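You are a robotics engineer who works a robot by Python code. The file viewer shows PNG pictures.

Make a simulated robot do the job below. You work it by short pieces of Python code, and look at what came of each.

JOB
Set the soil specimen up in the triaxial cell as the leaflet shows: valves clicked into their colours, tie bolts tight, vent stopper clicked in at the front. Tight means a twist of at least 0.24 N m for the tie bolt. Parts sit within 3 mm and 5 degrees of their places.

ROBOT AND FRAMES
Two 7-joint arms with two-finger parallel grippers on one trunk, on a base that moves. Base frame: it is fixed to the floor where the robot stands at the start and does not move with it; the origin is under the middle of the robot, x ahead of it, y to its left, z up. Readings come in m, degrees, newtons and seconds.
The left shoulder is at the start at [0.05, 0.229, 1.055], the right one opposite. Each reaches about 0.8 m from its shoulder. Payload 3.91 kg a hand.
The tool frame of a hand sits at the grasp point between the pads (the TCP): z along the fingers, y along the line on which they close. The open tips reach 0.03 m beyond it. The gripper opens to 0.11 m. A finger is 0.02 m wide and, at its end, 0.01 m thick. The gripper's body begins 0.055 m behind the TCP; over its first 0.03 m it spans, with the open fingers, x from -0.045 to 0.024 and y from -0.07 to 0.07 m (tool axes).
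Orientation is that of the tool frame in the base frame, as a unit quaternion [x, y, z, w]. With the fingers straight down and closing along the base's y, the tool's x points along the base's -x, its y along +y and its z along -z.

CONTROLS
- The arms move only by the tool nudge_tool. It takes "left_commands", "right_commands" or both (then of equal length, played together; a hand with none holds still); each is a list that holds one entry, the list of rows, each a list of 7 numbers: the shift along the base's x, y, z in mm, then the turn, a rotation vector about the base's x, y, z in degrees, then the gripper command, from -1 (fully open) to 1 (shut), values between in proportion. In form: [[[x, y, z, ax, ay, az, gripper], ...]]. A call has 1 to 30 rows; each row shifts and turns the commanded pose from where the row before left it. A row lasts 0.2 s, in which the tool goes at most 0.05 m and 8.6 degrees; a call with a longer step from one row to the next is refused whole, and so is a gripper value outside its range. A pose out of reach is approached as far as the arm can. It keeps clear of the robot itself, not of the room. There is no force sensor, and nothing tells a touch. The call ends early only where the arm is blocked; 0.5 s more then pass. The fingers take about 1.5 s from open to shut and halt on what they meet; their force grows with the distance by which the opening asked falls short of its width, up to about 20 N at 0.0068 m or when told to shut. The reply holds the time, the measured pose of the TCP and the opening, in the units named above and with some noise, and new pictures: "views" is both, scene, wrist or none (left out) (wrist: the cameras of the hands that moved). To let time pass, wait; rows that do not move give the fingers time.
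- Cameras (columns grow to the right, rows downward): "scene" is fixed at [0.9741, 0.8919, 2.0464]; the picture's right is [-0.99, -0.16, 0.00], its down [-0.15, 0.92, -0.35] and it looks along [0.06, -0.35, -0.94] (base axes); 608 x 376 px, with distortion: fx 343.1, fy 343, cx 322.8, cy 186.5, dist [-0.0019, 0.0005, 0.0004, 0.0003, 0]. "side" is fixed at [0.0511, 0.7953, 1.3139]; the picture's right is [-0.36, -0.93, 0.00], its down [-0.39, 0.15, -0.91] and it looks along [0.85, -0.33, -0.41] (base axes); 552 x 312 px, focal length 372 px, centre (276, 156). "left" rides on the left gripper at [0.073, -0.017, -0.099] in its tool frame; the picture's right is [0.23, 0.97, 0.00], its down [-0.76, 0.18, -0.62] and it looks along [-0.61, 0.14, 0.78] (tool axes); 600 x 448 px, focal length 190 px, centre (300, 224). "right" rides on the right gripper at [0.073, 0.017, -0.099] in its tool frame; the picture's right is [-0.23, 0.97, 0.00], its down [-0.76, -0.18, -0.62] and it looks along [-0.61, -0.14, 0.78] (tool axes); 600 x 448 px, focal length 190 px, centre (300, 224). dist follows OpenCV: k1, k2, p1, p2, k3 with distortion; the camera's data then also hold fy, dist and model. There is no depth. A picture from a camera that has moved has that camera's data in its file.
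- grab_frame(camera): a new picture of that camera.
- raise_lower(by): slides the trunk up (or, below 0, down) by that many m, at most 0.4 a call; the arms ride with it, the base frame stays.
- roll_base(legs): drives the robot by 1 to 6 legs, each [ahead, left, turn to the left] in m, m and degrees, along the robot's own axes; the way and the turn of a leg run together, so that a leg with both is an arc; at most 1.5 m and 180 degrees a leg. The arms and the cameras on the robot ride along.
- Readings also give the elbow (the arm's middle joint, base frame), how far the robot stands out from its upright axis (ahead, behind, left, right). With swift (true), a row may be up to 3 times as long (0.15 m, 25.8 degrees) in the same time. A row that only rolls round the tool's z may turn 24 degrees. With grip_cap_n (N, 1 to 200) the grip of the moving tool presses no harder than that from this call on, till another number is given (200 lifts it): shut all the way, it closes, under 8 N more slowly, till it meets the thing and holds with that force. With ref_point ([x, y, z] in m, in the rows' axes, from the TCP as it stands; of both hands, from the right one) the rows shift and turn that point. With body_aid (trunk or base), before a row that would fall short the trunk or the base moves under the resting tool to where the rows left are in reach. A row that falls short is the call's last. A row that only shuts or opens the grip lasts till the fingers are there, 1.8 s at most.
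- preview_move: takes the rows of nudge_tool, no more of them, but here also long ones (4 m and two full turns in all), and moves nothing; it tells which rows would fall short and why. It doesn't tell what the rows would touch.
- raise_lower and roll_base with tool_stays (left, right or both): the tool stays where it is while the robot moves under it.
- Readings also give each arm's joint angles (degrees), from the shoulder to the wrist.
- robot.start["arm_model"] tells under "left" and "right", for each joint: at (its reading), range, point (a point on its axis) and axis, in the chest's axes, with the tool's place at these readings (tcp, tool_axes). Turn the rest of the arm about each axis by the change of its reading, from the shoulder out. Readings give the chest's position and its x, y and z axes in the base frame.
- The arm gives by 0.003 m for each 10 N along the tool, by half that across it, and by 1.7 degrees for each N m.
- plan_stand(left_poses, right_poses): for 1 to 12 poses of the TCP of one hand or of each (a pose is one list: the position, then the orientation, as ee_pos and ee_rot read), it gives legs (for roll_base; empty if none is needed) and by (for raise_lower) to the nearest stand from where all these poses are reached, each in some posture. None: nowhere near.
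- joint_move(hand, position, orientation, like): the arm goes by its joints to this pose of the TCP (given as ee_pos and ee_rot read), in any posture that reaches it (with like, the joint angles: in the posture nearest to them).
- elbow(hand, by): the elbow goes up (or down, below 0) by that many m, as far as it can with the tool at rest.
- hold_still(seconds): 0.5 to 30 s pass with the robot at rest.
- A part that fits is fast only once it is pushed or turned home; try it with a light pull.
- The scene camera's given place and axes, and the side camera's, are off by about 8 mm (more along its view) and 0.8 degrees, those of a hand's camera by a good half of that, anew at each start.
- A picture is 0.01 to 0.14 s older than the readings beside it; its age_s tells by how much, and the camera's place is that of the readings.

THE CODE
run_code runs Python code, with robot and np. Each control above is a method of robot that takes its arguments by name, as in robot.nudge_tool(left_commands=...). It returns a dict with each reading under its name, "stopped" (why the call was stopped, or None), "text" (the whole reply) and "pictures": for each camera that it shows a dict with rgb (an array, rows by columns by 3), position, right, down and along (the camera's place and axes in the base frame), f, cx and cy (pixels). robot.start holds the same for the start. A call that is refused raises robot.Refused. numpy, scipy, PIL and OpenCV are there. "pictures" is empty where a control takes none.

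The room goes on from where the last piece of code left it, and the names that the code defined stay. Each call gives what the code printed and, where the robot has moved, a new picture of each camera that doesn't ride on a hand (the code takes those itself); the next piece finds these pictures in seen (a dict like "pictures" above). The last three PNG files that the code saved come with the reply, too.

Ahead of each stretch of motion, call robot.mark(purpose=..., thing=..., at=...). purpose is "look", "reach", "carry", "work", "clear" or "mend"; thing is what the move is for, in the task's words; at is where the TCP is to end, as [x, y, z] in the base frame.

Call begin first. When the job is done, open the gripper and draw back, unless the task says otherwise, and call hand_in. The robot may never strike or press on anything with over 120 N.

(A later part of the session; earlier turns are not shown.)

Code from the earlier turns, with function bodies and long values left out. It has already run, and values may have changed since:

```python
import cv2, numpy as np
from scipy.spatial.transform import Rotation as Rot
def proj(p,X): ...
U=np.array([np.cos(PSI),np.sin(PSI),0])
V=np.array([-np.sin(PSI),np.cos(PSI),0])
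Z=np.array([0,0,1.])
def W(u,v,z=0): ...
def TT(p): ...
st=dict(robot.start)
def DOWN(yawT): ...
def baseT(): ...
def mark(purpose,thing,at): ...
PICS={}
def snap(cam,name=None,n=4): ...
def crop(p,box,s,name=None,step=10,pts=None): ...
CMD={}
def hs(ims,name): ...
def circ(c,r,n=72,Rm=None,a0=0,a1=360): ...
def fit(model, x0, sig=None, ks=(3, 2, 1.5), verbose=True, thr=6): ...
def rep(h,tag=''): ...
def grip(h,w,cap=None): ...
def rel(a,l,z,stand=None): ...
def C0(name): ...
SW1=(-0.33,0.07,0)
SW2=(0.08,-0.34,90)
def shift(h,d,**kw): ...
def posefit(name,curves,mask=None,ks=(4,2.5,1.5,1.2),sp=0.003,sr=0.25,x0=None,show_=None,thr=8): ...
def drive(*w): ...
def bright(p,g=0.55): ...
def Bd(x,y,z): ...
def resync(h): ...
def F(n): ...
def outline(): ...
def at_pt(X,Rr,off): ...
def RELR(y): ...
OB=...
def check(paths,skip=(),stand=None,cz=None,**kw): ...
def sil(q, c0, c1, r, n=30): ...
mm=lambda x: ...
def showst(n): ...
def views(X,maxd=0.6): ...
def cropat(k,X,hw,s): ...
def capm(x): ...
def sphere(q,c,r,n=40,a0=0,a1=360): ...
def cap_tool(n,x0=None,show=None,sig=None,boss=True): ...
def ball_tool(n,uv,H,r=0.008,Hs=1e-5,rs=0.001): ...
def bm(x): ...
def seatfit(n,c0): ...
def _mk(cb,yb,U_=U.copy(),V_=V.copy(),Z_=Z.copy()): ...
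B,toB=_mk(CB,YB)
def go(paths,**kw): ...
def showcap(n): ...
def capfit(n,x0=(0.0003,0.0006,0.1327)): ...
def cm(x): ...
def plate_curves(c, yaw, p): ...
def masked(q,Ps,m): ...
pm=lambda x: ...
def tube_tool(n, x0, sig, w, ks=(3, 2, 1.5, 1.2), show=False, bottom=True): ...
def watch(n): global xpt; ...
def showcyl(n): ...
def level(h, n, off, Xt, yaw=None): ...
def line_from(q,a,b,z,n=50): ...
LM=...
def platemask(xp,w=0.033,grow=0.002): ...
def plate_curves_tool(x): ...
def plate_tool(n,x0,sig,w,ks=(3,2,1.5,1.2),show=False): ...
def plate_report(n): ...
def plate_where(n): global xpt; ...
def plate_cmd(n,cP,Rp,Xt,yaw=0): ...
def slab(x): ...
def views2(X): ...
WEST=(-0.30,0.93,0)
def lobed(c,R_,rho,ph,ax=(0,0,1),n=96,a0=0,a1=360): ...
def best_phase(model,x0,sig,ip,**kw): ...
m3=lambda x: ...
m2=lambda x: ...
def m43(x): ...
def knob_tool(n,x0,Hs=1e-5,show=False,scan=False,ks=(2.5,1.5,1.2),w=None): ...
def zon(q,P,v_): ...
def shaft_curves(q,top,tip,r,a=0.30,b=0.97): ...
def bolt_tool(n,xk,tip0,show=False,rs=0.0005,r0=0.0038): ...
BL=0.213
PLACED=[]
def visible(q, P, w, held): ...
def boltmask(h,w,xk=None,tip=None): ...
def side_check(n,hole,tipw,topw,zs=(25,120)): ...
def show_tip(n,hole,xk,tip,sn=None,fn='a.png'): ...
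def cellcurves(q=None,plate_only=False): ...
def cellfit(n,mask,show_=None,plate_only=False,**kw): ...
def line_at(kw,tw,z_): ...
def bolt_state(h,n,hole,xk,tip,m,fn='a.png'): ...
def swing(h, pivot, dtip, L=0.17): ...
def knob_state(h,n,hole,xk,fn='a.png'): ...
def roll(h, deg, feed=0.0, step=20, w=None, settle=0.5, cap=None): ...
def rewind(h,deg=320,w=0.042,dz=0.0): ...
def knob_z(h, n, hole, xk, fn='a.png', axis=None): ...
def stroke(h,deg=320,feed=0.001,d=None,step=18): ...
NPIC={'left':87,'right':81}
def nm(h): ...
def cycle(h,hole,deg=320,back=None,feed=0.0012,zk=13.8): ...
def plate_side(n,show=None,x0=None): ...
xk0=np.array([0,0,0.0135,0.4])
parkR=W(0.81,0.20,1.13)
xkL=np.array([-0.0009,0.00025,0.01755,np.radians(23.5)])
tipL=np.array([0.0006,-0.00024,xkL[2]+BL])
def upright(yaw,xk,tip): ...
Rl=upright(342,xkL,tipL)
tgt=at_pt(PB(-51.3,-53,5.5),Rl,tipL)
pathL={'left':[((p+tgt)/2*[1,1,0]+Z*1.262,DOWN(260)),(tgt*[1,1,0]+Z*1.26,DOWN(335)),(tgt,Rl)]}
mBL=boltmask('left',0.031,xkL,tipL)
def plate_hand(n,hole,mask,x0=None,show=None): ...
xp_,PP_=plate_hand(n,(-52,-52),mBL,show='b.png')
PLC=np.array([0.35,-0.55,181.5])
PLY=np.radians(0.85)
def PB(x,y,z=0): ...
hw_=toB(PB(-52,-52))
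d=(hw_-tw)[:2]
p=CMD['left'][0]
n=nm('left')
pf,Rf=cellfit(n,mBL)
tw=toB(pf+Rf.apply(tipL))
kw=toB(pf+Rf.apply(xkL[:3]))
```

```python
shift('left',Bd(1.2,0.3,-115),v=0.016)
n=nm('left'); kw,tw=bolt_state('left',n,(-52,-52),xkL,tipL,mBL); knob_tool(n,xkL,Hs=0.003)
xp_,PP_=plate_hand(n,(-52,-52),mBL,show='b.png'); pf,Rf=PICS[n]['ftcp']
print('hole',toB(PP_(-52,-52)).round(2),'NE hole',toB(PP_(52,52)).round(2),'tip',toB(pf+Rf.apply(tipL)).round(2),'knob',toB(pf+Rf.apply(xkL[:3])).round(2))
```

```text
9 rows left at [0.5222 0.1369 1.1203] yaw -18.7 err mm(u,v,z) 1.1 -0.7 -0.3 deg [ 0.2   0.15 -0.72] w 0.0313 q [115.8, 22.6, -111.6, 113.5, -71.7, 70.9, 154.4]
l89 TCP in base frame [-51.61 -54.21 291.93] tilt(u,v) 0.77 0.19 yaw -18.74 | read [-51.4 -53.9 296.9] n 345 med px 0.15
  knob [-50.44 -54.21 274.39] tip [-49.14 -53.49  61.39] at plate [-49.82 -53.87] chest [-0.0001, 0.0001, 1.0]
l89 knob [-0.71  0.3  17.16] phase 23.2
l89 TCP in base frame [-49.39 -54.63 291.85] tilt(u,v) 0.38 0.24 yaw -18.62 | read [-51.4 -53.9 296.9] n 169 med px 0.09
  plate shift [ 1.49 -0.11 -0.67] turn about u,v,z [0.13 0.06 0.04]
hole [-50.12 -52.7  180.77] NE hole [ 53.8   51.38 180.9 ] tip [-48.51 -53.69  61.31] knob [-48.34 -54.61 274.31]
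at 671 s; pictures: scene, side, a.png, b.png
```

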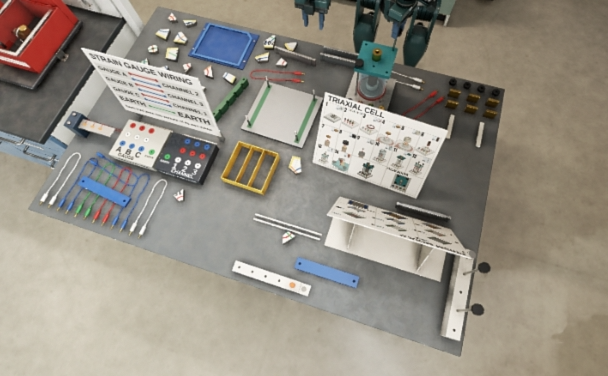

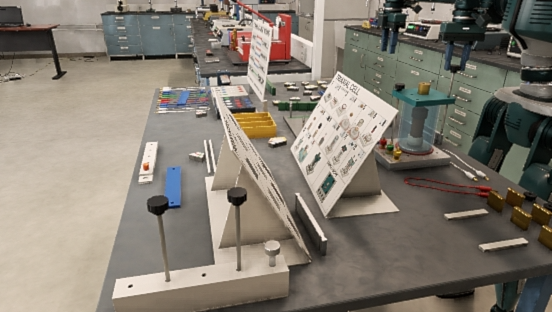

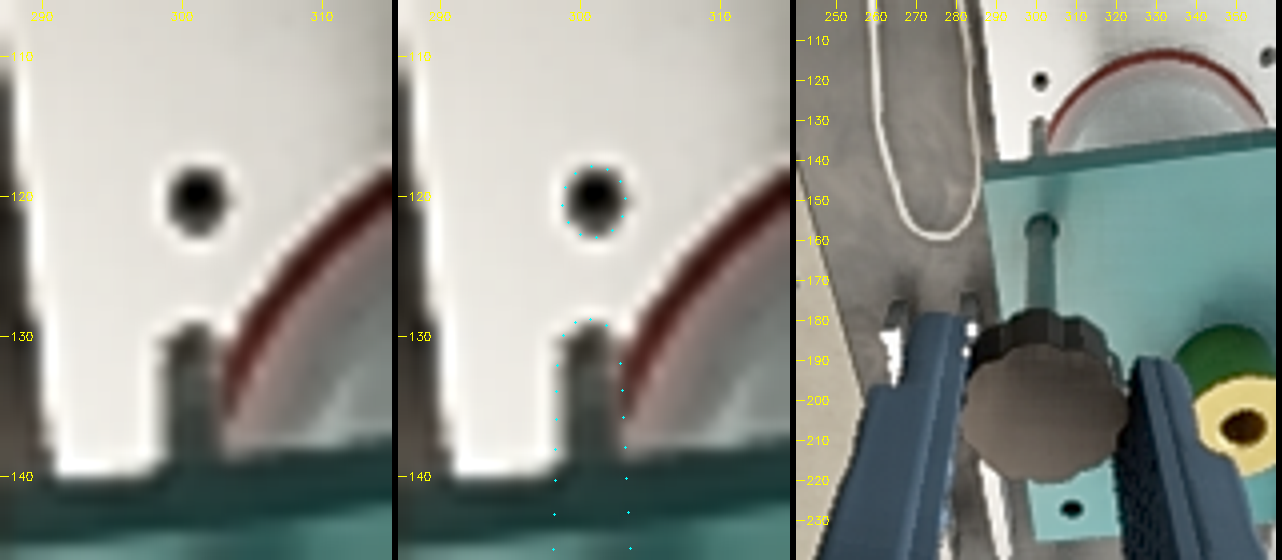

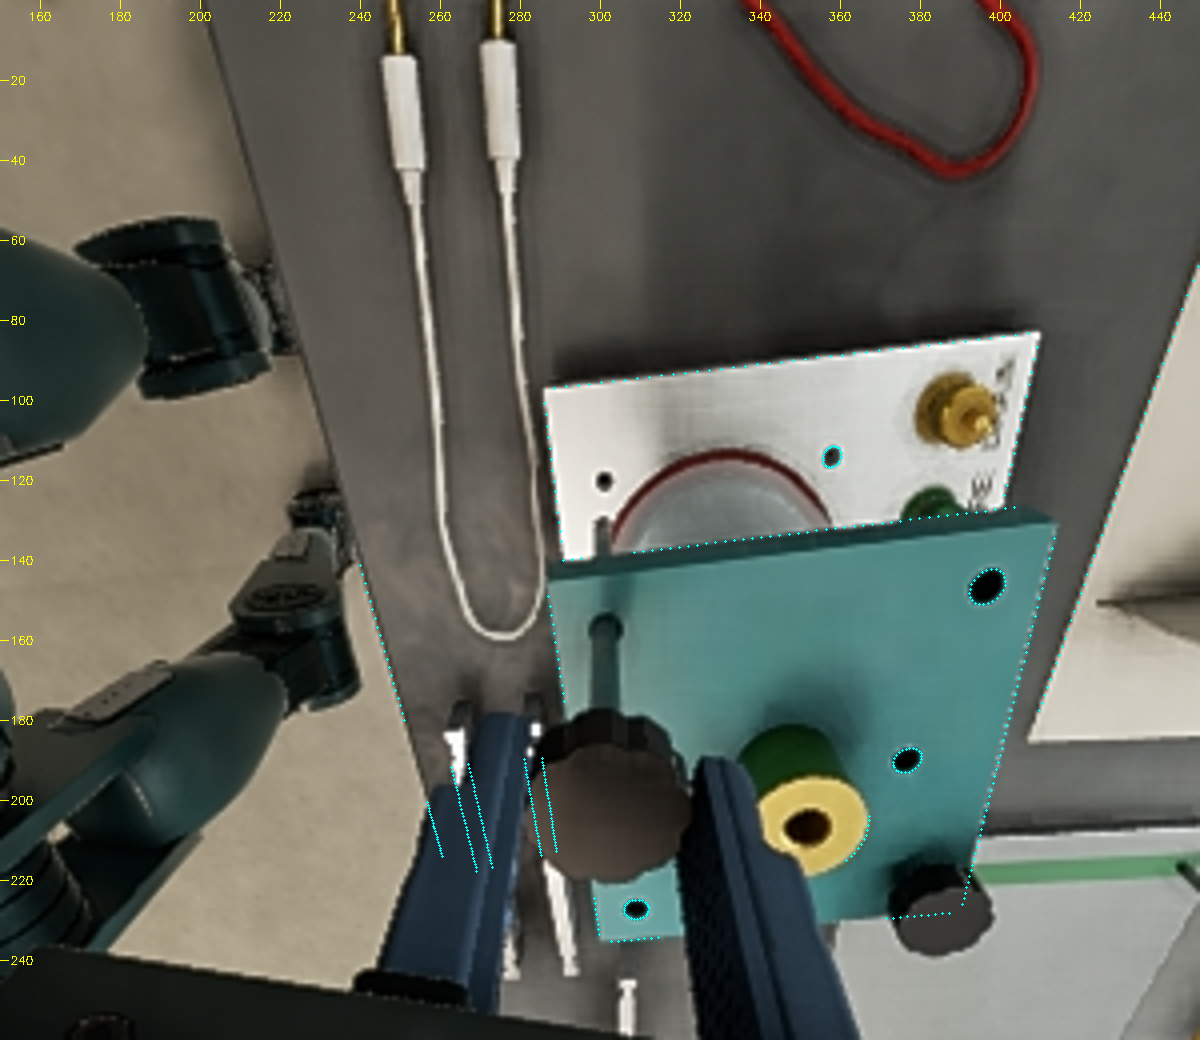

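```python
p,Rl=swing('left',PB(-52,-52,58-8),Bd(-1.7,0.5,0))
go({'left':[(p+Bd(-1.5,1.1,-57.8),Rl)]},v=0.014)
n=nm('left'); kw,tw=bolt_state('left',n,(-52,-52),xkL,tipL,mBL); knob_tool(n,xkL,Hs=0.003)
xp_,PP_=plate_hand(n,(-52,-52),mBL); pf,Rf=PICS[n]['ftcp']
print('tip',toB(pf+Rf.apply(tipL)).round(2),'knob',toB(pf+Rf.apply(xkL[:3])).round(2))
```

```text
6 rows left at [0.5213 0.1383 1.0627] yaw -18.7 err mm(u,v,z) 1.0 -0.1 -0.2 deg [ 0.12  0.   -0.67] w 0.0313 q [110.1, 20.5, -116.5, 113.3, -79.4, 65.7, 157.2]
l90 TCP in base frame [-52.32 -52.82 234.9 ] tilt(u,v) 0.28 0.38 yaw -18.75 | read [-52.3 -52.5 239.3] n 314 med px 0.15
  knob [-51.3  -52.76 217.36] tip [-51.85 -51.33   4.35] at plate [-51.42 -52.46] chest [0.0002, -0.0001, 1.0]
l90 knob [-0.3   0.19 16.47] phase 22.7
l90 TCP in base frame [-50.98 -53.43 234.68] tilt(u,v) -0.04 0.47 yaw -18.74 | read [-52.3 -52.5 239.3] n 171 med px 0.11
  plate shift [ 1.09 -0.46 -0.49] turn about u,v,z [ 0.01  0.05 -0.17]
tip [-51.77 -51.58   4.14] knob [-50.06 -53.34 217.13]
at 673 s; pictures: scene, side, a.png
```

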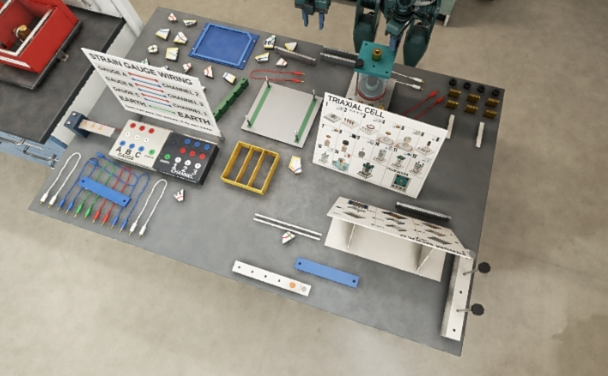

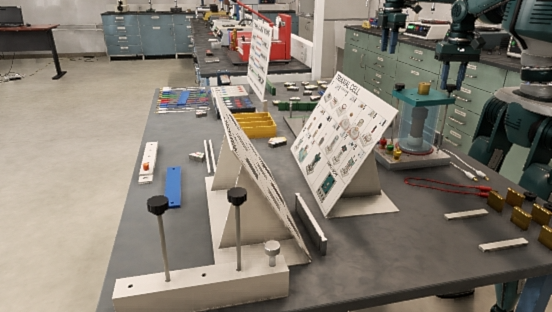

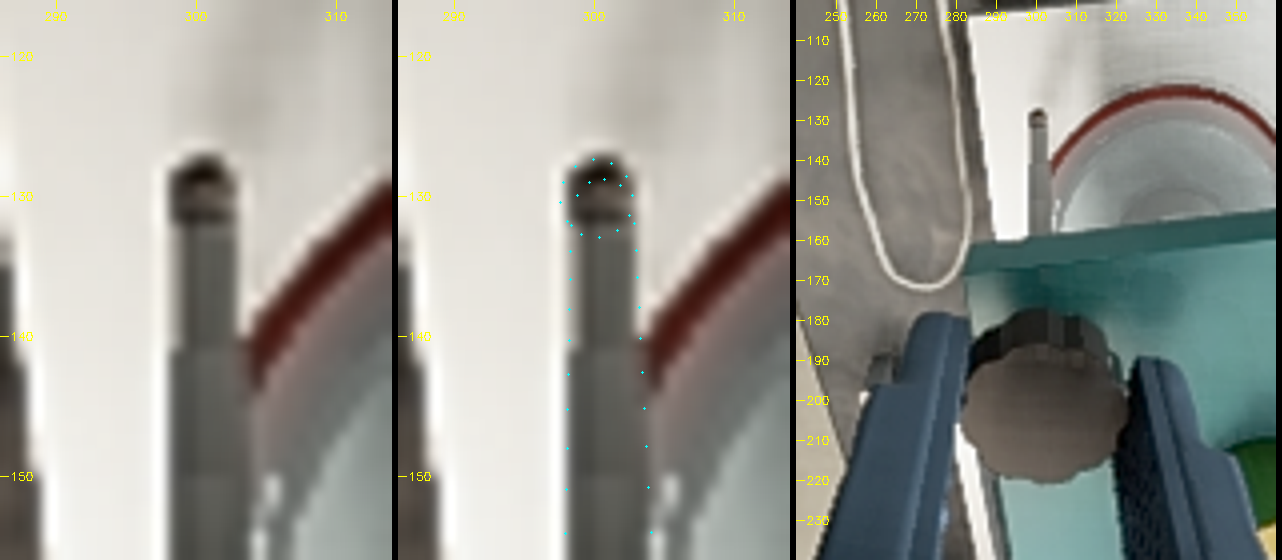

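```python
n=nm('left'); print(n)
snap('left',n); snap('side','S12')
print(bolt_state('left',n,(-52,-52),xkL,tipL,mBL,fn='a.png'))
show_tip(n,(-52,-52),xkL,tipL,'S12',fn='b.png')
print(st['left_ee_pos'],st['left_joint angles'],toB(np.array(st['left_ee_pos'])))
```

```text
l91
l91 TCP in base frame [-52.32 -52.82 234.9 ] tilt(u,v) 0.28 0.38 yaw -18.75 | read [-52.3 -52.5 239.3] n 314 med px 0.15
  knob [-51.3  -52.76 217.36] tip [-51.85 -51.33   4.36] at plate [-51.42 -52.46] chest [0.0002, -0.0001, 1.0]
(array([-51.3021, -52.7588, 217.3564]), array([-51.848 , -51.3324,   4.356 ]))
[0.8882, -0.0704, 1.0628] [110.1, 20.5, -116.5, 113.3, -79.4, 65.7, 157.2] [-51.3609 -50.6709 236.1953]
at 673 s; pictures: a.png, b.png
```

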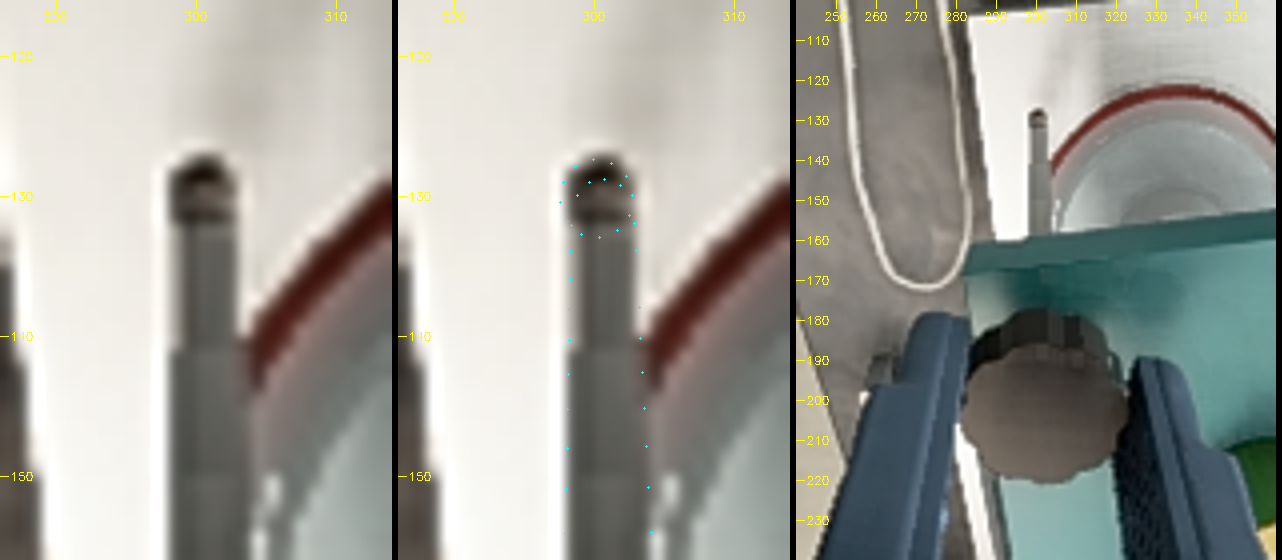

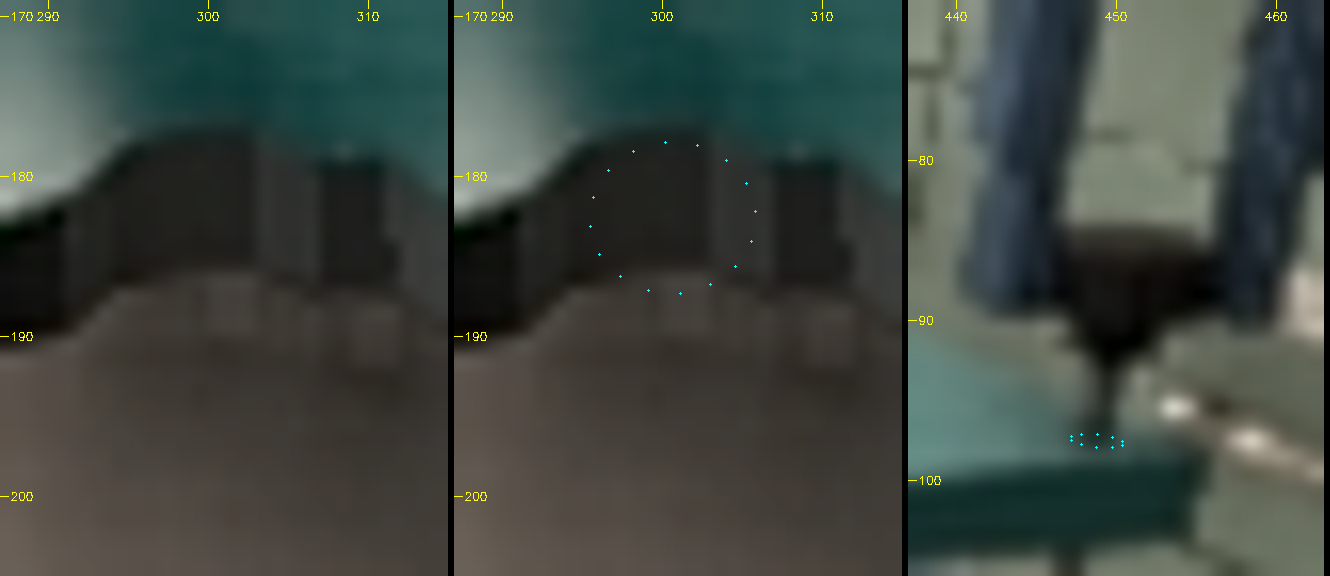

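```python
p_,R_=CMD['left']
mark('carry','tie bolt',p_-Z*0.010)
go({'left':[(p_-Z*0.007,R_),(p_-Z*0.010+Bd(-0.5,0.4,0),R_)]},v=0.02,settle=0.5,rad=0.001)
n=nm('left'); print(bolt_state('left',n,(-52,-52),xkL,tipL,mBL,fn='a.png'))
x_,kw_,za_=knob_z('left',nm('left'),(-52,-52),xkL,fn='b.png')
```

```text
3 rows left at [0.5205 0.1393 1.0518] yaw -18.7 err mm(u,v,z) 0.7 0.5 -1.1 deg [ 0.05  0.09 -0.71] w 0.0313 q [109.0, 20.2, -117.4, 112.9, -80.7, 65.0, 157.4]
l92 TCP in base frame [-52.76 -52.83 224.48] tilt(u,v) 0.10 0.46 yaw -18.66 | read [-53.1 -51.5 228.4] n 310 med px 0.21
  knob [-51.8  -52.75 206.93] tip [-52.99 -51.02  -6.06] at plate [-51.99 -52.47] chest [0.0, -0.0001, 1.0]
(array([-51.7992, -52.7457, 206.9322]), array([-52.991 , -51.0237,  -6.0634]))
l93 TCP in base frame [-52.66 -52.84 224.52] tilt(u,v) 0.08 0.45 yaw -18.63 | read [-53.1 -51.5 228.4] n 316 med px 0.22
scores [(np.float64(0.417), np.float64(23.4)), (np.float64(0.42), np.float64(23.7)), (np.float64(0.422), np.float64(24.0)), (np.float64(0.427), np.float64(23.5))]
l93 knob [ 0.3   0.2  16.01] phase 23.4
  knob top [-52.86 -52.43 208.51] on axis z 206.89 world phase 3.0 chest [0.0, -0.0001, 1.0] J7 157.4
at 674 s; pictures: scene, side, a.png, b.png
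```

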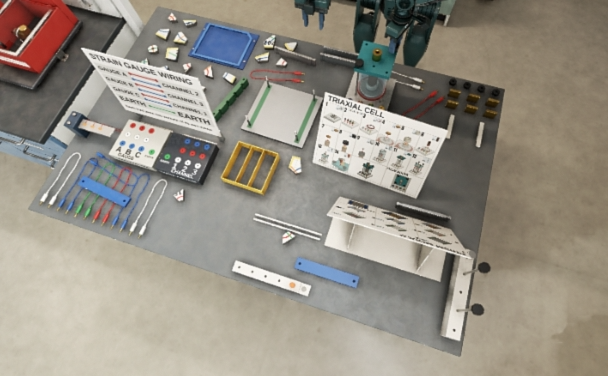

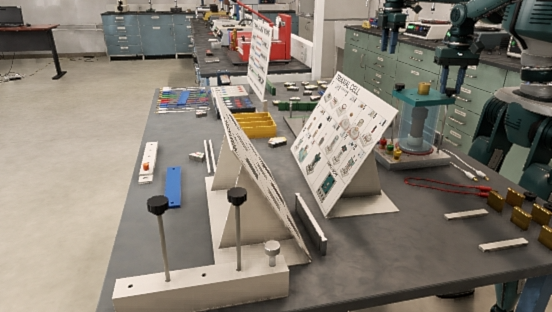

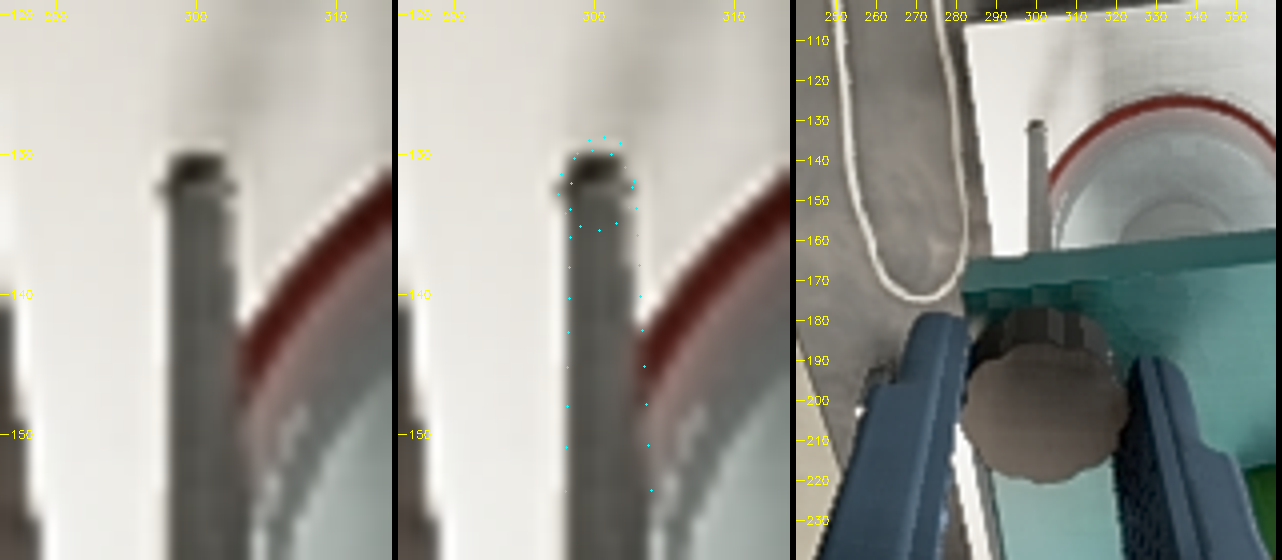

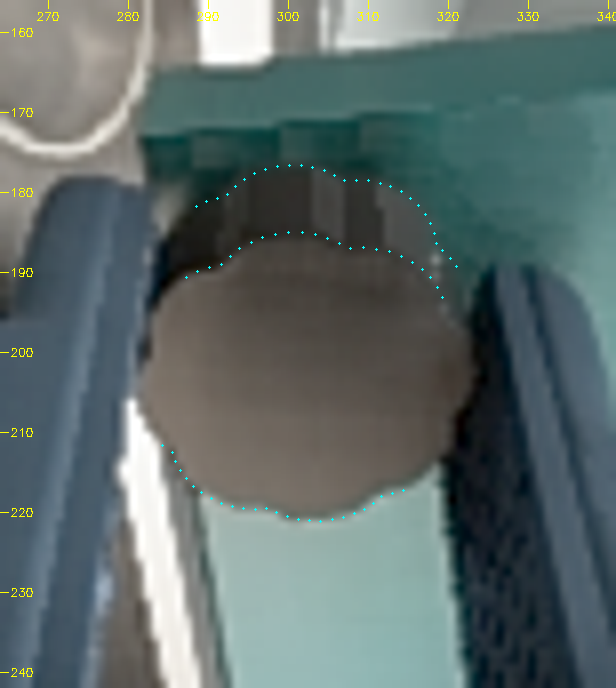

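```python
mark('work','tie bolt',CMD['left'][0])
roll('left',320,feed=0.001,step=16)
x_,kw_,za_=knob_z('left',nm('left'),(-52,-52),xkL,fn='b.png')
snap('side','S13'); xs_=plate_side('S13',show='a.png')
```

```text
roll 320 left at [0.5197 0.1381 1.0519] yaw 21.8 err mm(u,v,z) -0.1 -0.7 0.0 deg [-0.09 -0.25 -0.16] w 0.0313 q [100.1, 24.0, -107.5, 113.1, -86.7, 74.0, -161.2]
l94 TCP in base frame [-52.91 -53.34 222.75] tilt(u,v) 0.49 0.52 yaw 21.55 | read [-52.8 -53.2 228.5] n 382 med px 0.18
scores [(np.float64(0.288), np.float64(23.8)), (np.float64(0.288), np.float64(23.8)), (np.float64(0.29), np.float64(23.9)), (np.float64(0.293), np.float64(23.6))]
l94 knob [ 0.08 -0.03 16.53] phase 23.8
  knob top [-52.83 -53.25 206.21] on axis z 204.14 world phase 42.7 chest [0.0, 0.0005, 1.0] J7 -161.2
S13 plate shift [0.63 0.59 0.44] tilt about u,v [-0.29 -0.44]
at 679 s; pictures: scene, side, b.png, a.png
```

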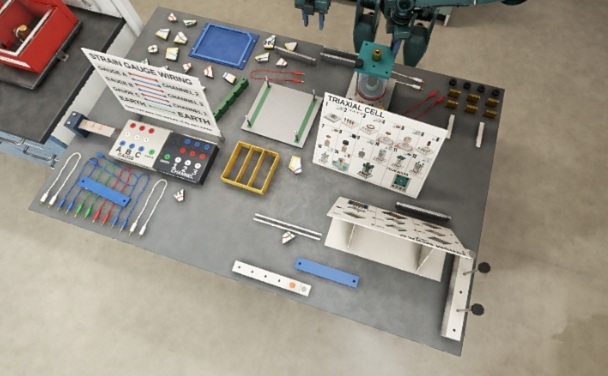

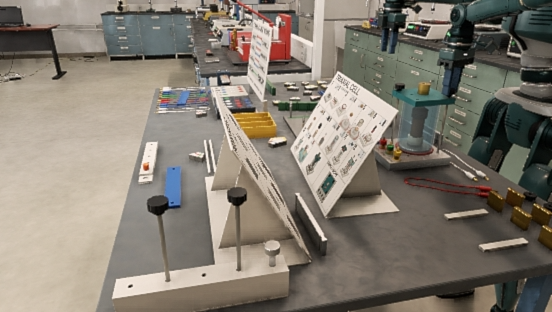

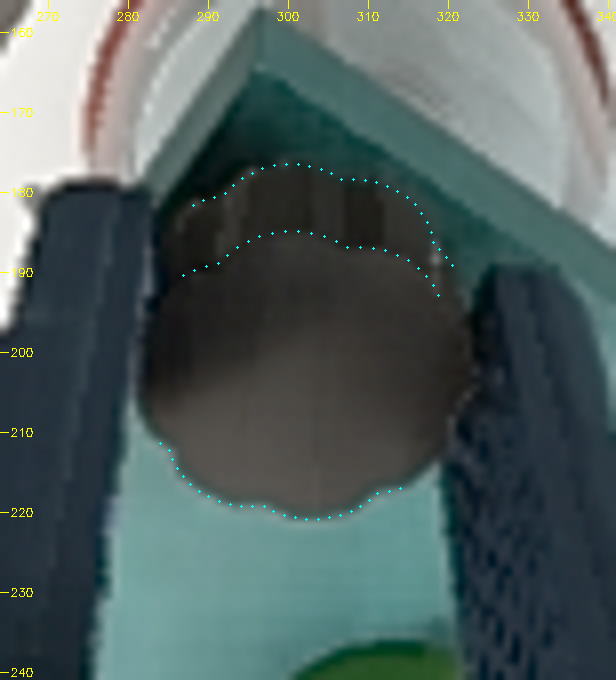

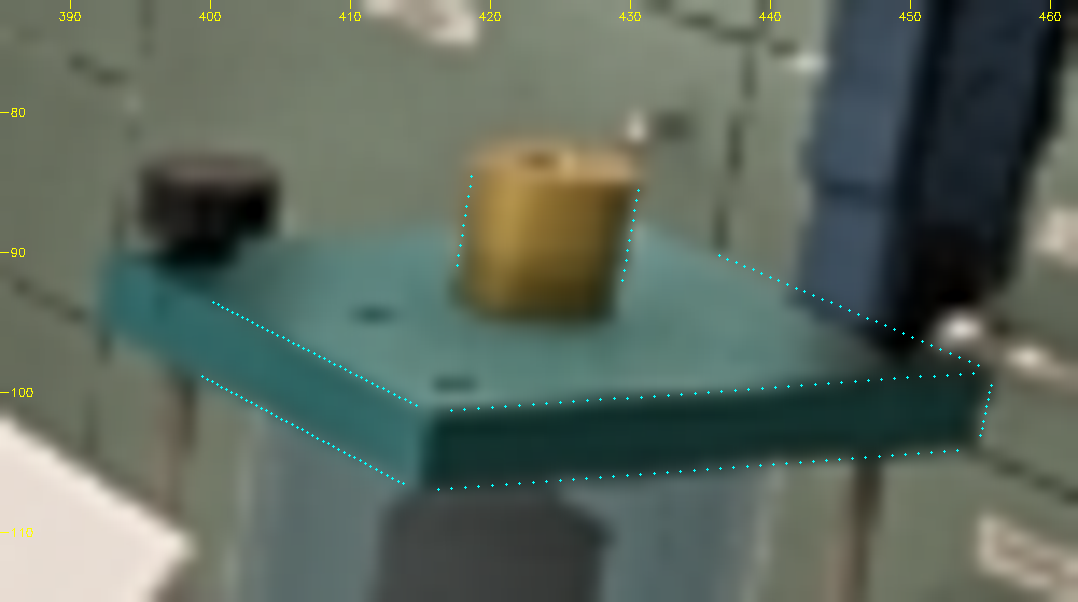

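```python
r_=cycle('left',(-52,-52),zk=15)
snap('side','S14'); xs_=plate_side('S14')
```

```text
roll -320 left at [0.5208 0.1401 1.0516] yaw -18.2 err mm(u,v,z) 1.0 1.2 -0.3 deg [ 0.07 -0.16 -0.21] w 0.042 q [109.0, 20.4, -117.4, 112.9, -80.6, 64.8, 157.7]
l95 TCP in base frame [-53.25 -52.61 223.6 ] tilt(u,v) 0.33 0.42 yaw -18.42 | read [-52.8 -50.7 228.2] n 334 med px 0.23
scores [(np.float64(0.307), np.float64(30.3)), (np.float64(0.309), np.float64(30.3)), (np.float64(0.312), np.float64(30.3)), (np.float64(0.312), np.float64(30.3))]
l95 knob [-0.28 -0.2  16.31] phase 30.3
  knob top [-52.95 -52.78 207.29] on axis z 205.59 world phase 41.3 chest [-0.0001, 0.0, 1.0] J7 157.7
grip width 0.0306
roll 320 left at [0.5205 0.1395 1.0491] yaw 21.3 err mm(u,v,z) -0.2 0.5 -0.2 deg [-0.   -0.09 -0.72] w 0.0306 q [99.4, 23.7, -108.0, 112.7, -87.5, 73.7, -161.8]
l96 TCP in base frame [-52.81 -53.43 220.92] tilt(u,v) 0.22 0.47 yaw 21.09 | read [-52.  -51.8 225.7] n 387 med px 0.18
scores [(np.float64(0.301), np.float64(28.9)), (np.float64(0.302), np.float64(29.0)), (np.float64(0.302), np.float64(28.9)), (np.float64(0.304), np.float64(28.9))]
l96 knob [-0.03  0.12 15.31] phase 28.9
  knob top [-52.76 -53.18 205.62] on axis z 203.70 world phase 37.2 chest [-0.0004, -0.0001, 1.0] J7 -161.8
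== sank 1.8, top 204.7, knob lag in hand 1.4 deg (mod 45)
S14 plate shift [0.72 0.72 0.46] tilt about u,v [-0.13 -0.56]
at 688 s; pictures: scene, side, a.png
```

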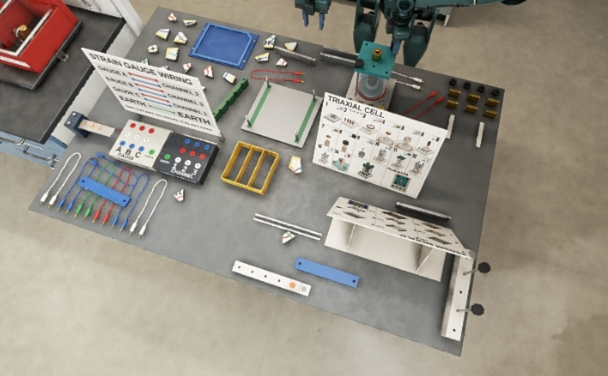

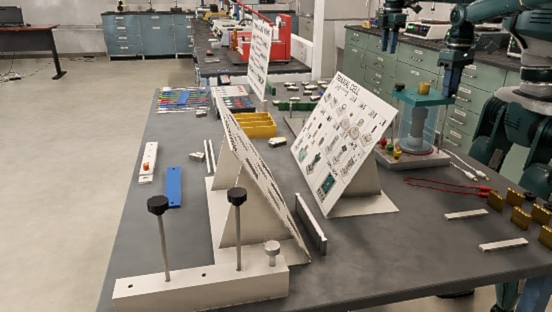

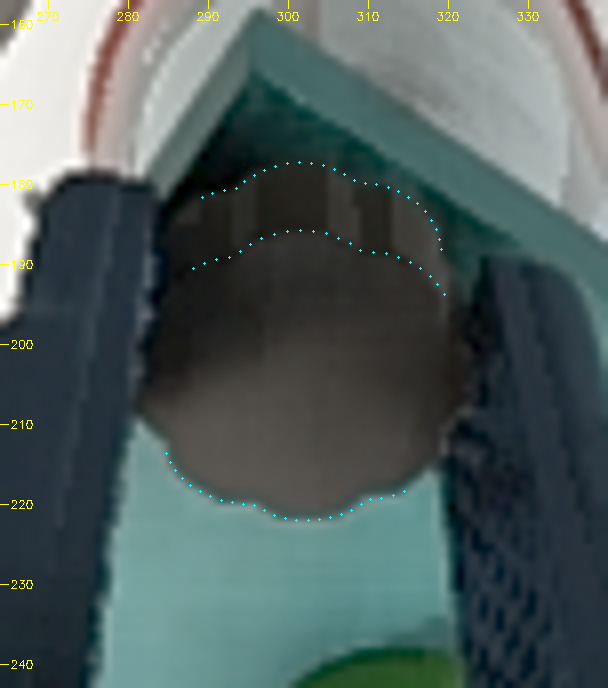

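```python
r_=cycle('left',(-52,-52),zk=15.5)
snap('side','S15'); xs_=plate_side('S15')
```

```text
roll -320 left at [0.5216 0.1379 1.0483] yaw -18.6 err mm(u,v,z) 0.9 -1.1 -0.9 deg [-0.05 -0.01 -0.56] w 0.0419 q [108.3, 20.3, -117.0, 112.8, -81.2, 65.2, 157.7]
l97 TCP in base frame [-52.06 -52.76 221.13] tilt(u,v) 0.21 0.43 yaw -18.57 | read [-52.  -52.9 224.9] n 335 med px 0.21
scores [(np.float64(0.344), np.float64(33.5)), (np.float64(0.344), np.float64(33.5)), (np.float64(0.344), np.float64(33.4)), (np.float64(0.345), np.float64(33.5))]
l97 knob [ 0.92 -0.42 14.86] phase 33.5
  knob top [-53.   -52.75 206.26] on axis z 204.46 world phase 37.9 chest [0.0, 0.0, 1.0] J7 157.7
grip width 0.0305
roll 320 left at [0.5202 0.1397 1.0472] yaw 21.4 err mm(u,v,z) -0.5 0.6 -0.9 deg [-0.03 -0.31 -0.64] w 0.0303 q [99.2, 23.6, -108.2, 112.6, -87.8, 73.4, -161.5]
l98 TCP in base frame [-52.42 -53.08 218.74] tilt(u,v) 0.49 0.61 yaw 21.37 | read [-52.3 -51.7 223.8] n 384 med px 0.17
scores [(np.float64(0.324), np.float64(35.8)), (np.float64(0.333), np.float64(35.9)), (np.float64(0.335), np.float64(35.9)), (np.float64(0.344), np.float64(36.3))]
l98 knob [ 0.94  0.19 14.38] phase 35.8
  knob top [-53.25 -53.1  204.36] on axis z 201.94 world phase 30.6 chest [-0.0004, -0.0001, 1.0] J7 -161.5
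== sank 2.2, top 203.1, knob lag in hand -2.3 deg (mod 45)
S15 plate shift [0.77 0.69 0.29] tilt about u,v [-0.17 -0.39]
at 697 s; pictures: scene, side, a.png
```

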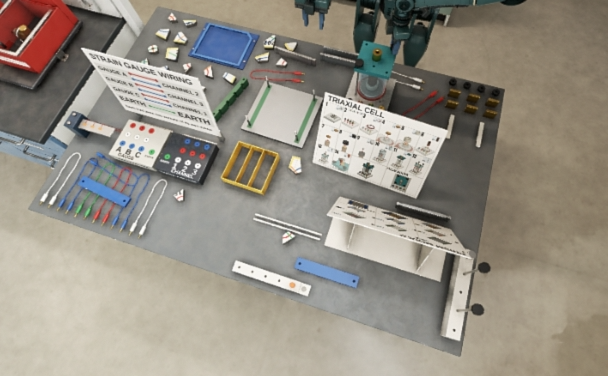

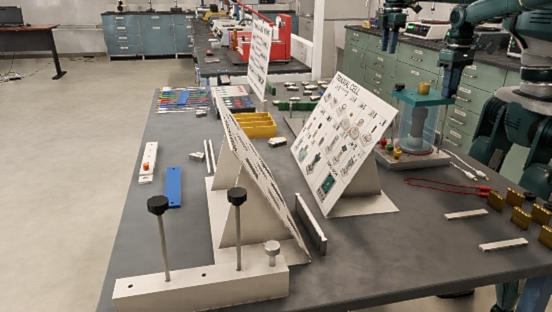

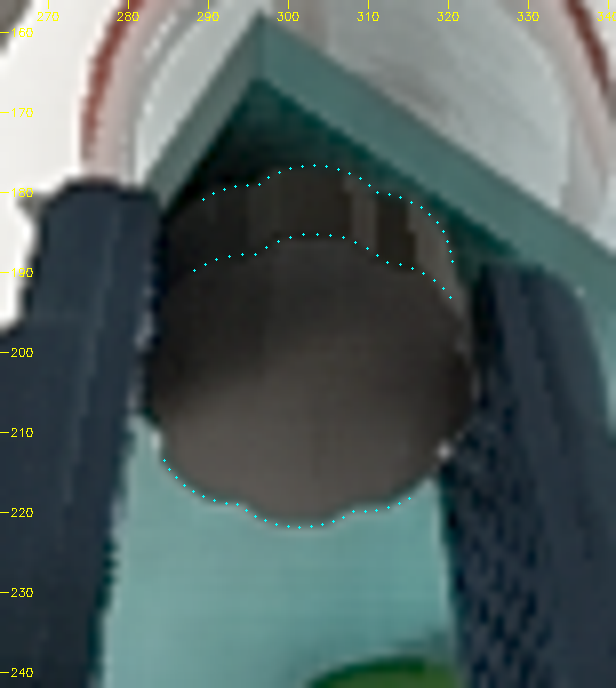

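```python
r_=cycle('left',(-52,-52),zk=15.5)
snap('side','S16'); xs_=plate_side('S16')
```

```text
roll -320 left at [0.5205 0.1381 1.0469] yaw -18.9 err mm(u,v,z) -0.1 -0.9 -1.2 deg [ 0.04 -0.09 -0.86] w 0.0423 q [107.1, 20.8, -116.1, 112.9, -82.3, 66.0, 157.8]
l99 TCP in base frame [-52.33 -53.54 219.77] tilt(u,v) 0.36 0.38 yaw -18.81 | read [-53.1 -52.7 223.5] n 336 med px 0.21
scores [(np.float64(0.402), np.float64(38.9)), (np.float64(0.403), np.float64(38.9)), (np.float64(0.404), np.float64(38.9)), (np.float64(0.411), np.float64(38.9))]
l99 knob [ 1.09  0.42 14.59] phase 38.9
  knob top [-53.14 -52.69 205.18] on axis z 203.18 world phase 32.3 chest [0.0, 0.0001, 1.0] J7 157.8
grip width 0.0311
roll 320 left at [0.5211 0.1386 1.0469] yaw 21.2 err mm(u,v,z) 0.2 -1.1 0.1 deg [ 0.04  0.01 -0.85] w 0.0311 q [99.4, 23.6, -107.7, 112.6, -87.3, 74.1, -161.8]
l100 TCP in base frame [-52.52 -53.15 218.34] tilt(u,v) 0.23 0.57 yaw 21.05 | read [-51.3 -52.7 223.5] n 377 med px 0.17
scores [(np.float64(0.358), np.float64(40.1)), (np.float64(0.367), np.float64(40.1)), (np.float64(0.368), np.float64(40.2)), (np.float64(0.38), np.float64(40.6))]
l100 knob [ 0.91  0.07 14.92] phase 40.1
  knob top [-53.33 -53.26 203.41] on axis z 200.73 world phase 26.0 chest [-0.0003, -0.0002, 1.0] J7 -161.8
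== sank 2.1, top 202.1, knob lag in hand -1.1 deg (mod 45)
S16 plate shift [0.78 0.7  0.35] tilt about u,v [-0.13 -0.47]
at 706 s; pictures: scene, side, a.png
```

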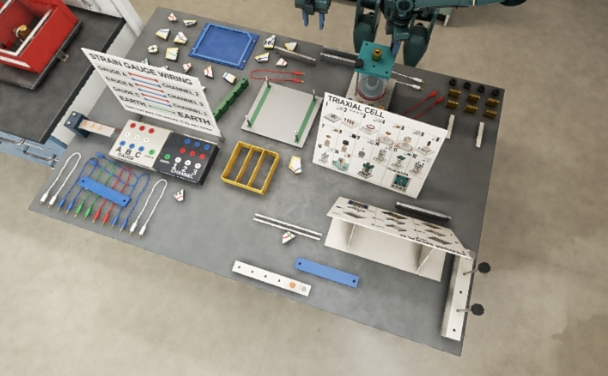

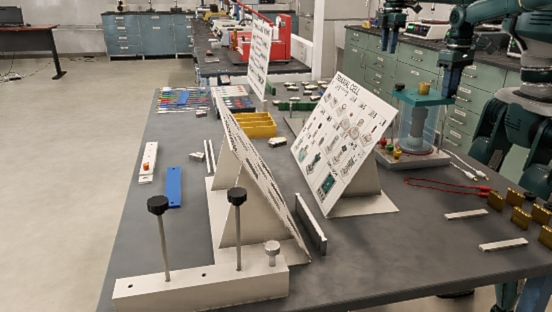

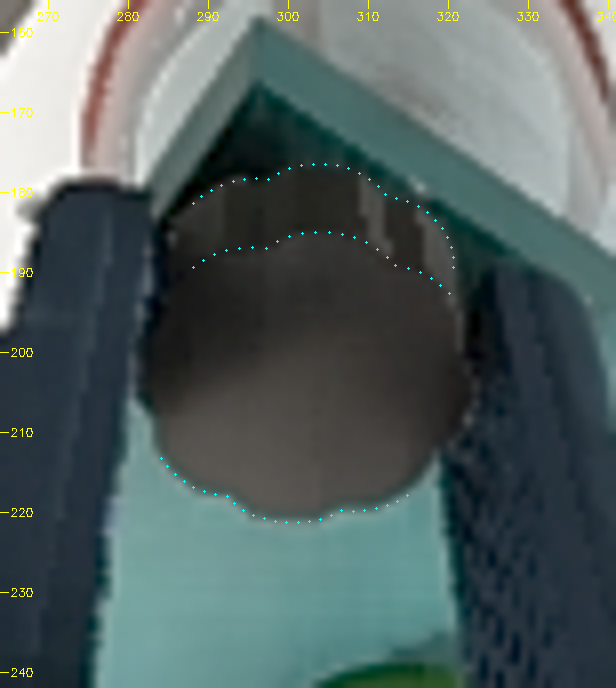

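```python
r_=cycle('left',(-52,-52),deg=280,back=320,zk=16,feed=0.0006)
snap('side','S17'); xs_=plate_side('S17',show='b.png')
```

```text
roll -320 left at [0.5219 0.1408 1.0454] yaw -18.7 err mm(u,v,z) 1.0 1.0 -1.4 deg [ 0.14  0.04 -0.66] w 0.0424 q [106.3, 20.6, -115.8, 112.4, -82.9, 66.2, 158.0]
l101 TCP in base frame [-51.   -51.9  218.92] tilt(u,v) 0.26 0.49 yaw -18.60 | read [-51.7 -50.  222. ] n 311 med px 0.24
scores [(np.float64(0.374), np.float64(44.4)), (np.float64(0.375), np.float64(44.4)), (np.float64(0.377), np.float64(44.3)), (np.float64(0.38), np.float64(44.4))]
l101 knob [ 1.61 -1.4  14.88] phase 44.4
  knob top [-52.91 -52.58 204.02] on axis z 202.34 world phase 27.0 chest [0.0, 0.0, 1.0] J7 158.0
grip width 0.0309
roll 280 left at [0.5208 0.1394 1.0456] yaw 61.4 err mm(u,v,z) 0.3 -0.1 -0.8 deg [ 0.05  0.11 -0.6 ] w 0.0307 q [100.0, 23.2, -108.9, 112.4, -87.2, 73.0, -121.6]
l102 TCP in base frame [-51.3  -51.24 219.39] tilt(u,v) -0.23 0.29 yaw 61.29 | read [-50.5 -51.6 222.2] n 344 med px 0.18
scores [(np.float64(0.326), np.float64(1.7)), (np.float64(0.328), np.float64(1.7)), (np.float64(0.329), np.float64(1.7)), (np.float64(0.563), np.float64(25.5))]
l102 knob [ 0.83  0.04 16.12] phase 1.7
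  knob top [-51.81 -51.87 203.27] on axis z 203.95 world phase 14.6 chest [-0.0001, -0.0002, 1.0] J7 -121.6
== sank -0.4, top 203.6, knob lag in hand -2.3 deg (mod 45)
S17 plate shift [0.87 0.57 0.13] tilt about u,v [-0.03 -0.49]
at 715 s; pictures: scene, side, a.png, b.png
```

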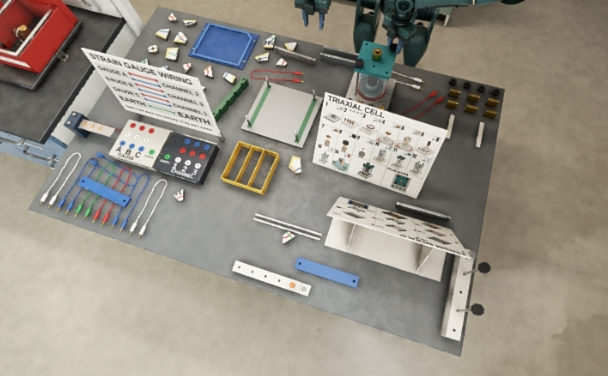

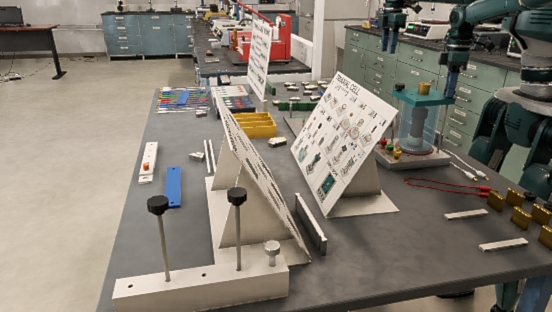

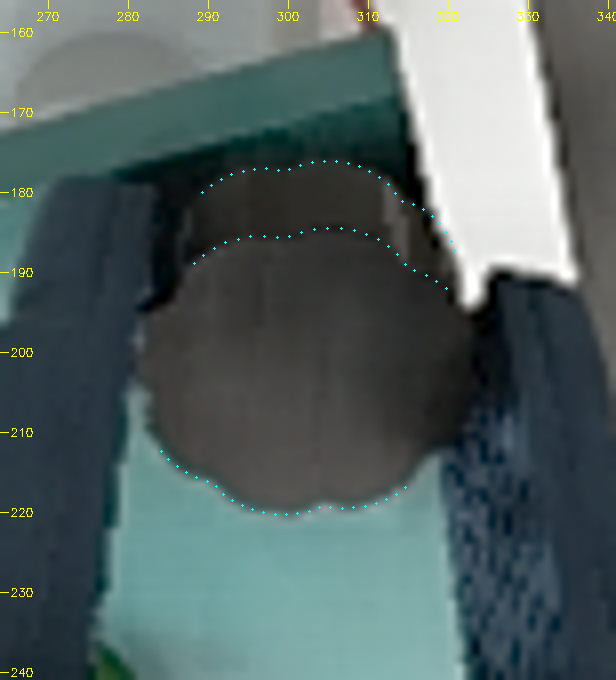

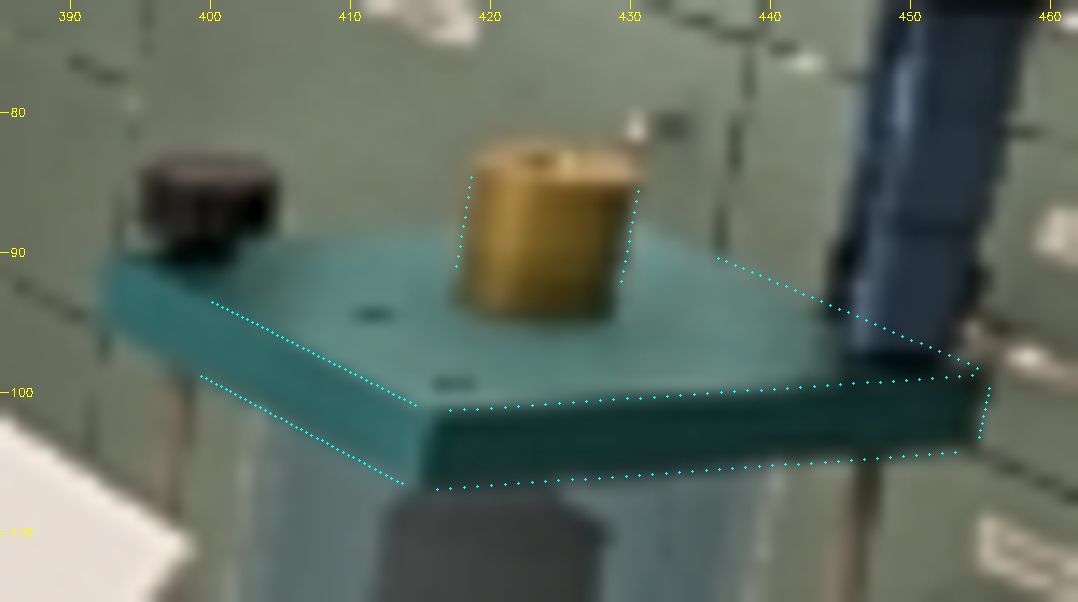

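```python
def probe(h,hole,deg,x0,zk=15):
    roll(h,deg,step=10,settle=0.3); n=nm(h)
    x1,kw1,za1=knob_z(h,n,hole,np.array([0,0,zk*1e-3,0.4])); lag=-((np.degrees(x1[3]-x0)+10)%45-10)
    print('== turned',deg,'knob lag (mod 45) %.1f'%((-np.degrees(x1[3]-x0)+10)%45-10)); return x1[3]
ph_=probe('left',(-52,-52),20,np.radians(1.7))
```

```text
Traceback (most recent call last):
  File "code209", line 6, in <module>
    ph_=probe('left',(-52,-52),20,np.radians(1.7))
  File "code209", line 3, in probe
    roll(h,deg,step=10,settle=0.3); n=nm(h)
    ~~~~^^^^^^^^^^^^^^^^^^^^^^^^^^
  File "code188", line 15, in roll
    if settle: upd(robot.hold_still(seconds=settle))
                   ~~~~~~~~~~~~~~~~^^^^^^^^^^^^^^^^
Refused: 0.3 is not a number from 0.5 to 30
at 716 s; pictures: scene, side
```

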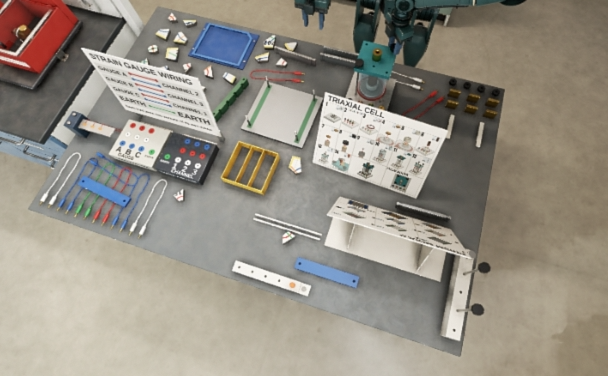

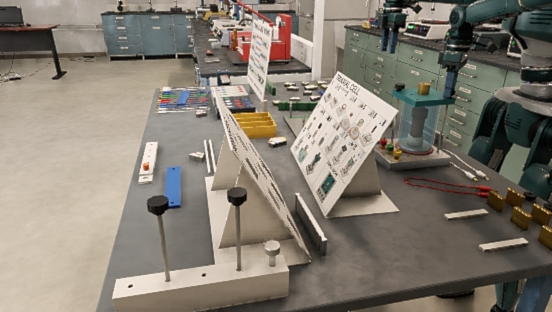

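```python
p_,R_=CMD['left']; ax_=R_.apply([0,0,1.]); CMD['left']=(p_,Rot.from_rotvec(ax_*np.radians(20))*R_); rep('left')
def probe(h,hole,deg,x0,zk=15):
    if deg: roll(h,deg,step=10,settle=0)
    n=nm(h)
    x1,kw1,za1=knob_z(h,n,hole,np.array([0,0,zk*1e-3,0.4]))
    print('== turned',deg,'knob lag (mod 45) %.1f'%((-np.degrees(x1[3]-x0)+10)%45-10)); return x1[3]
ph_=probe('left',(-52,-52),0,np.radians(1.7))
```

```text
left at [0.5207 0.1391 1.0453] yaw 41.9 err mm(u,v,z) 0.2 -0.5 -1.0 deg [ 0.05 -0.14 -0.06] w 0.0308 q [99.3, 23.6, -108.2, 112.6, -87.7, 73.4, -141.0]
l103 TCP in base frame [-50.48 -50.77 219.45] tilt(u,v) 0.11 0.33 yaw 41.67 | read [-51.1 -52.3 221.9] n 292 med px 0.14
scores [(np.float64(0.366), np.float64(27.1)), (np.float64(0.366), np.float64(26.9)), (np.float64(0.366), np.float64(26.9)), (np.float64(0.378), np.float64(28.6))]
l103 knob [ 2.24 -0.01 14.95] phase 27.1
  knob top [-52.12 -52.17 204.5 ] on axis z 204.42 world phase 14.6 chest [0.0001, 0.0, 1.0] J7 -141.0
== turned 0 knob lag (mod 45) 19.6
at 716 s; pictures: a.png
```

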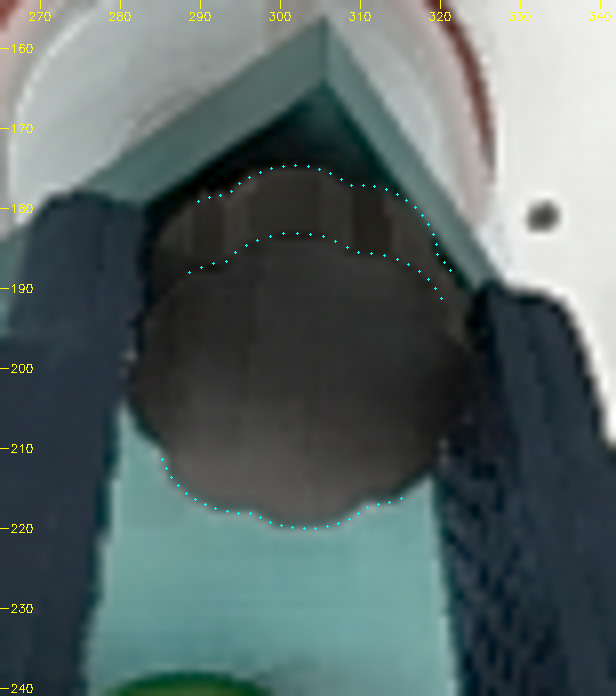

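```python
PLACED.append((-52,-52)); SW_CMD=CMD['left']
pl_=rel(0.33,0.24,1.17); pr_=rel(0.33,-0.24,1.17)
paths={'left':[(CMD['left'][0]+Z*0.06,CMD['left'][1],0.047),(pl_,RELR(90),0.047)],'right':[(pr_,RELR(-90),0.047)]}
check(paths); print(TT(pl_),TT(pr_),TT(CMD['left'][0]),TT(CMD['right'][0]))
for k in ('knob1','knob2','knob3','knob4','ram'): print(k,TT(OB[k].mean(0)),OB[k][:,2].max())
```

```text
left ik err 0 end q [ 127.   64. -113.  131.  -72.   88.  -27.] elbow [ 0.071 -0.062  1.365] []
right ik err 0 end q [101.  66. -84. 131. -76.  99. -24.] elbow [ 1.073 -0.041  1.309] []
[0.3293 0.0915 1.17  ] [0.8093 0.094  1.17  ] [0.5205 0.1395 1.0464] [0.81 0.2  1.13]
knob1 [0.0821 0.8312 0.9729] 1.0153912368757718
knob2 [0.0826 0.8912 0.9736] 1.0160580545442186
knob3 [0.0821 0.9519 0.9736] 1.0160795328566892
knob4 [0.0829 1.012  0.9731] 1.0156148542431438
ram [0.0843 0.7731 0.9001] 0.9000666488004596
at 716 s; pictures: none, as the robot has not moved
```

```python
mark('clear','tie bolt',pl_)
grip('left',0.047)
go(paths)
mark('reach','tie bolt',W(0.082,0.952,1.066))
drive(SW2,SW1,WEST); resync('left'); resync('right')
print(baseT(),st['chest position'])
snap('left',nm('left')); snap('right',nm('right')); snap('scene','SC20'); print(NPIC)
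```

```text
grip left at [0.5209 0.1387 1.0467] yaw 40.9 err mm(u,v,z) 0.4 -0.8 0.3 deg [ 0.16 -0.17 -1.07] w 0.0472 q [99.3, 23.8, -108.2, 112.8, -87.8, 73.4, -142.1]
21 rows left at [0.3309 0.091  1.1687] yaw 179.5 err mm(u,v,z) 1.6 -0.4 -1.3 deg [ 0.2   0.03 -0.84] w 0.0472 q [126.5, 64.4, -112.7, 131.6, -71.8, 88.1, -27.0]
21 rows right at [0.8088 0.0929 1.1688] yaw 2.0 err mm(u,v,z) -0.5 -1.1 -1.2 deg [-0.22 -0.02  1.67] w 0.047 q [99.4, 65.7, -82.4, 131.7, -76.0, 99.4, -24.2]
legs [[-0.1015, 0.4913, -0.3], [0.0, 0.644, -90.0], [0.03, 0.86, 0.0]]
t=738.5 base T [-0.3168  0.9334] hd 0.2 chest z 1.2795
left T [0.0077 1.1778 1.1691] yaw 89.4 zaxis(u,v) 0.2 -0.1 w 0.0472 q [126.5, 64.4, -112.7, 131.6, -71.8, 88.1, -27.2] elb [-0.144   1.4372  1.3614]
right T [0.0084 0.6985 1.1699] yaw -88.0 zaxis(u,v) -0.2 -0.0 w 0.047 q [99.4, 65.6, -82.4, 131.7, -75.9, 99.5, -24.1] elb [-0.1195  0.4323  1.3057]
[-0.3168  0.9334  0.2   ] [0.1737, 0.838, 1.2795]
{'left': 105, 'right': 91}
at 739 s; pictures: scene, side
```

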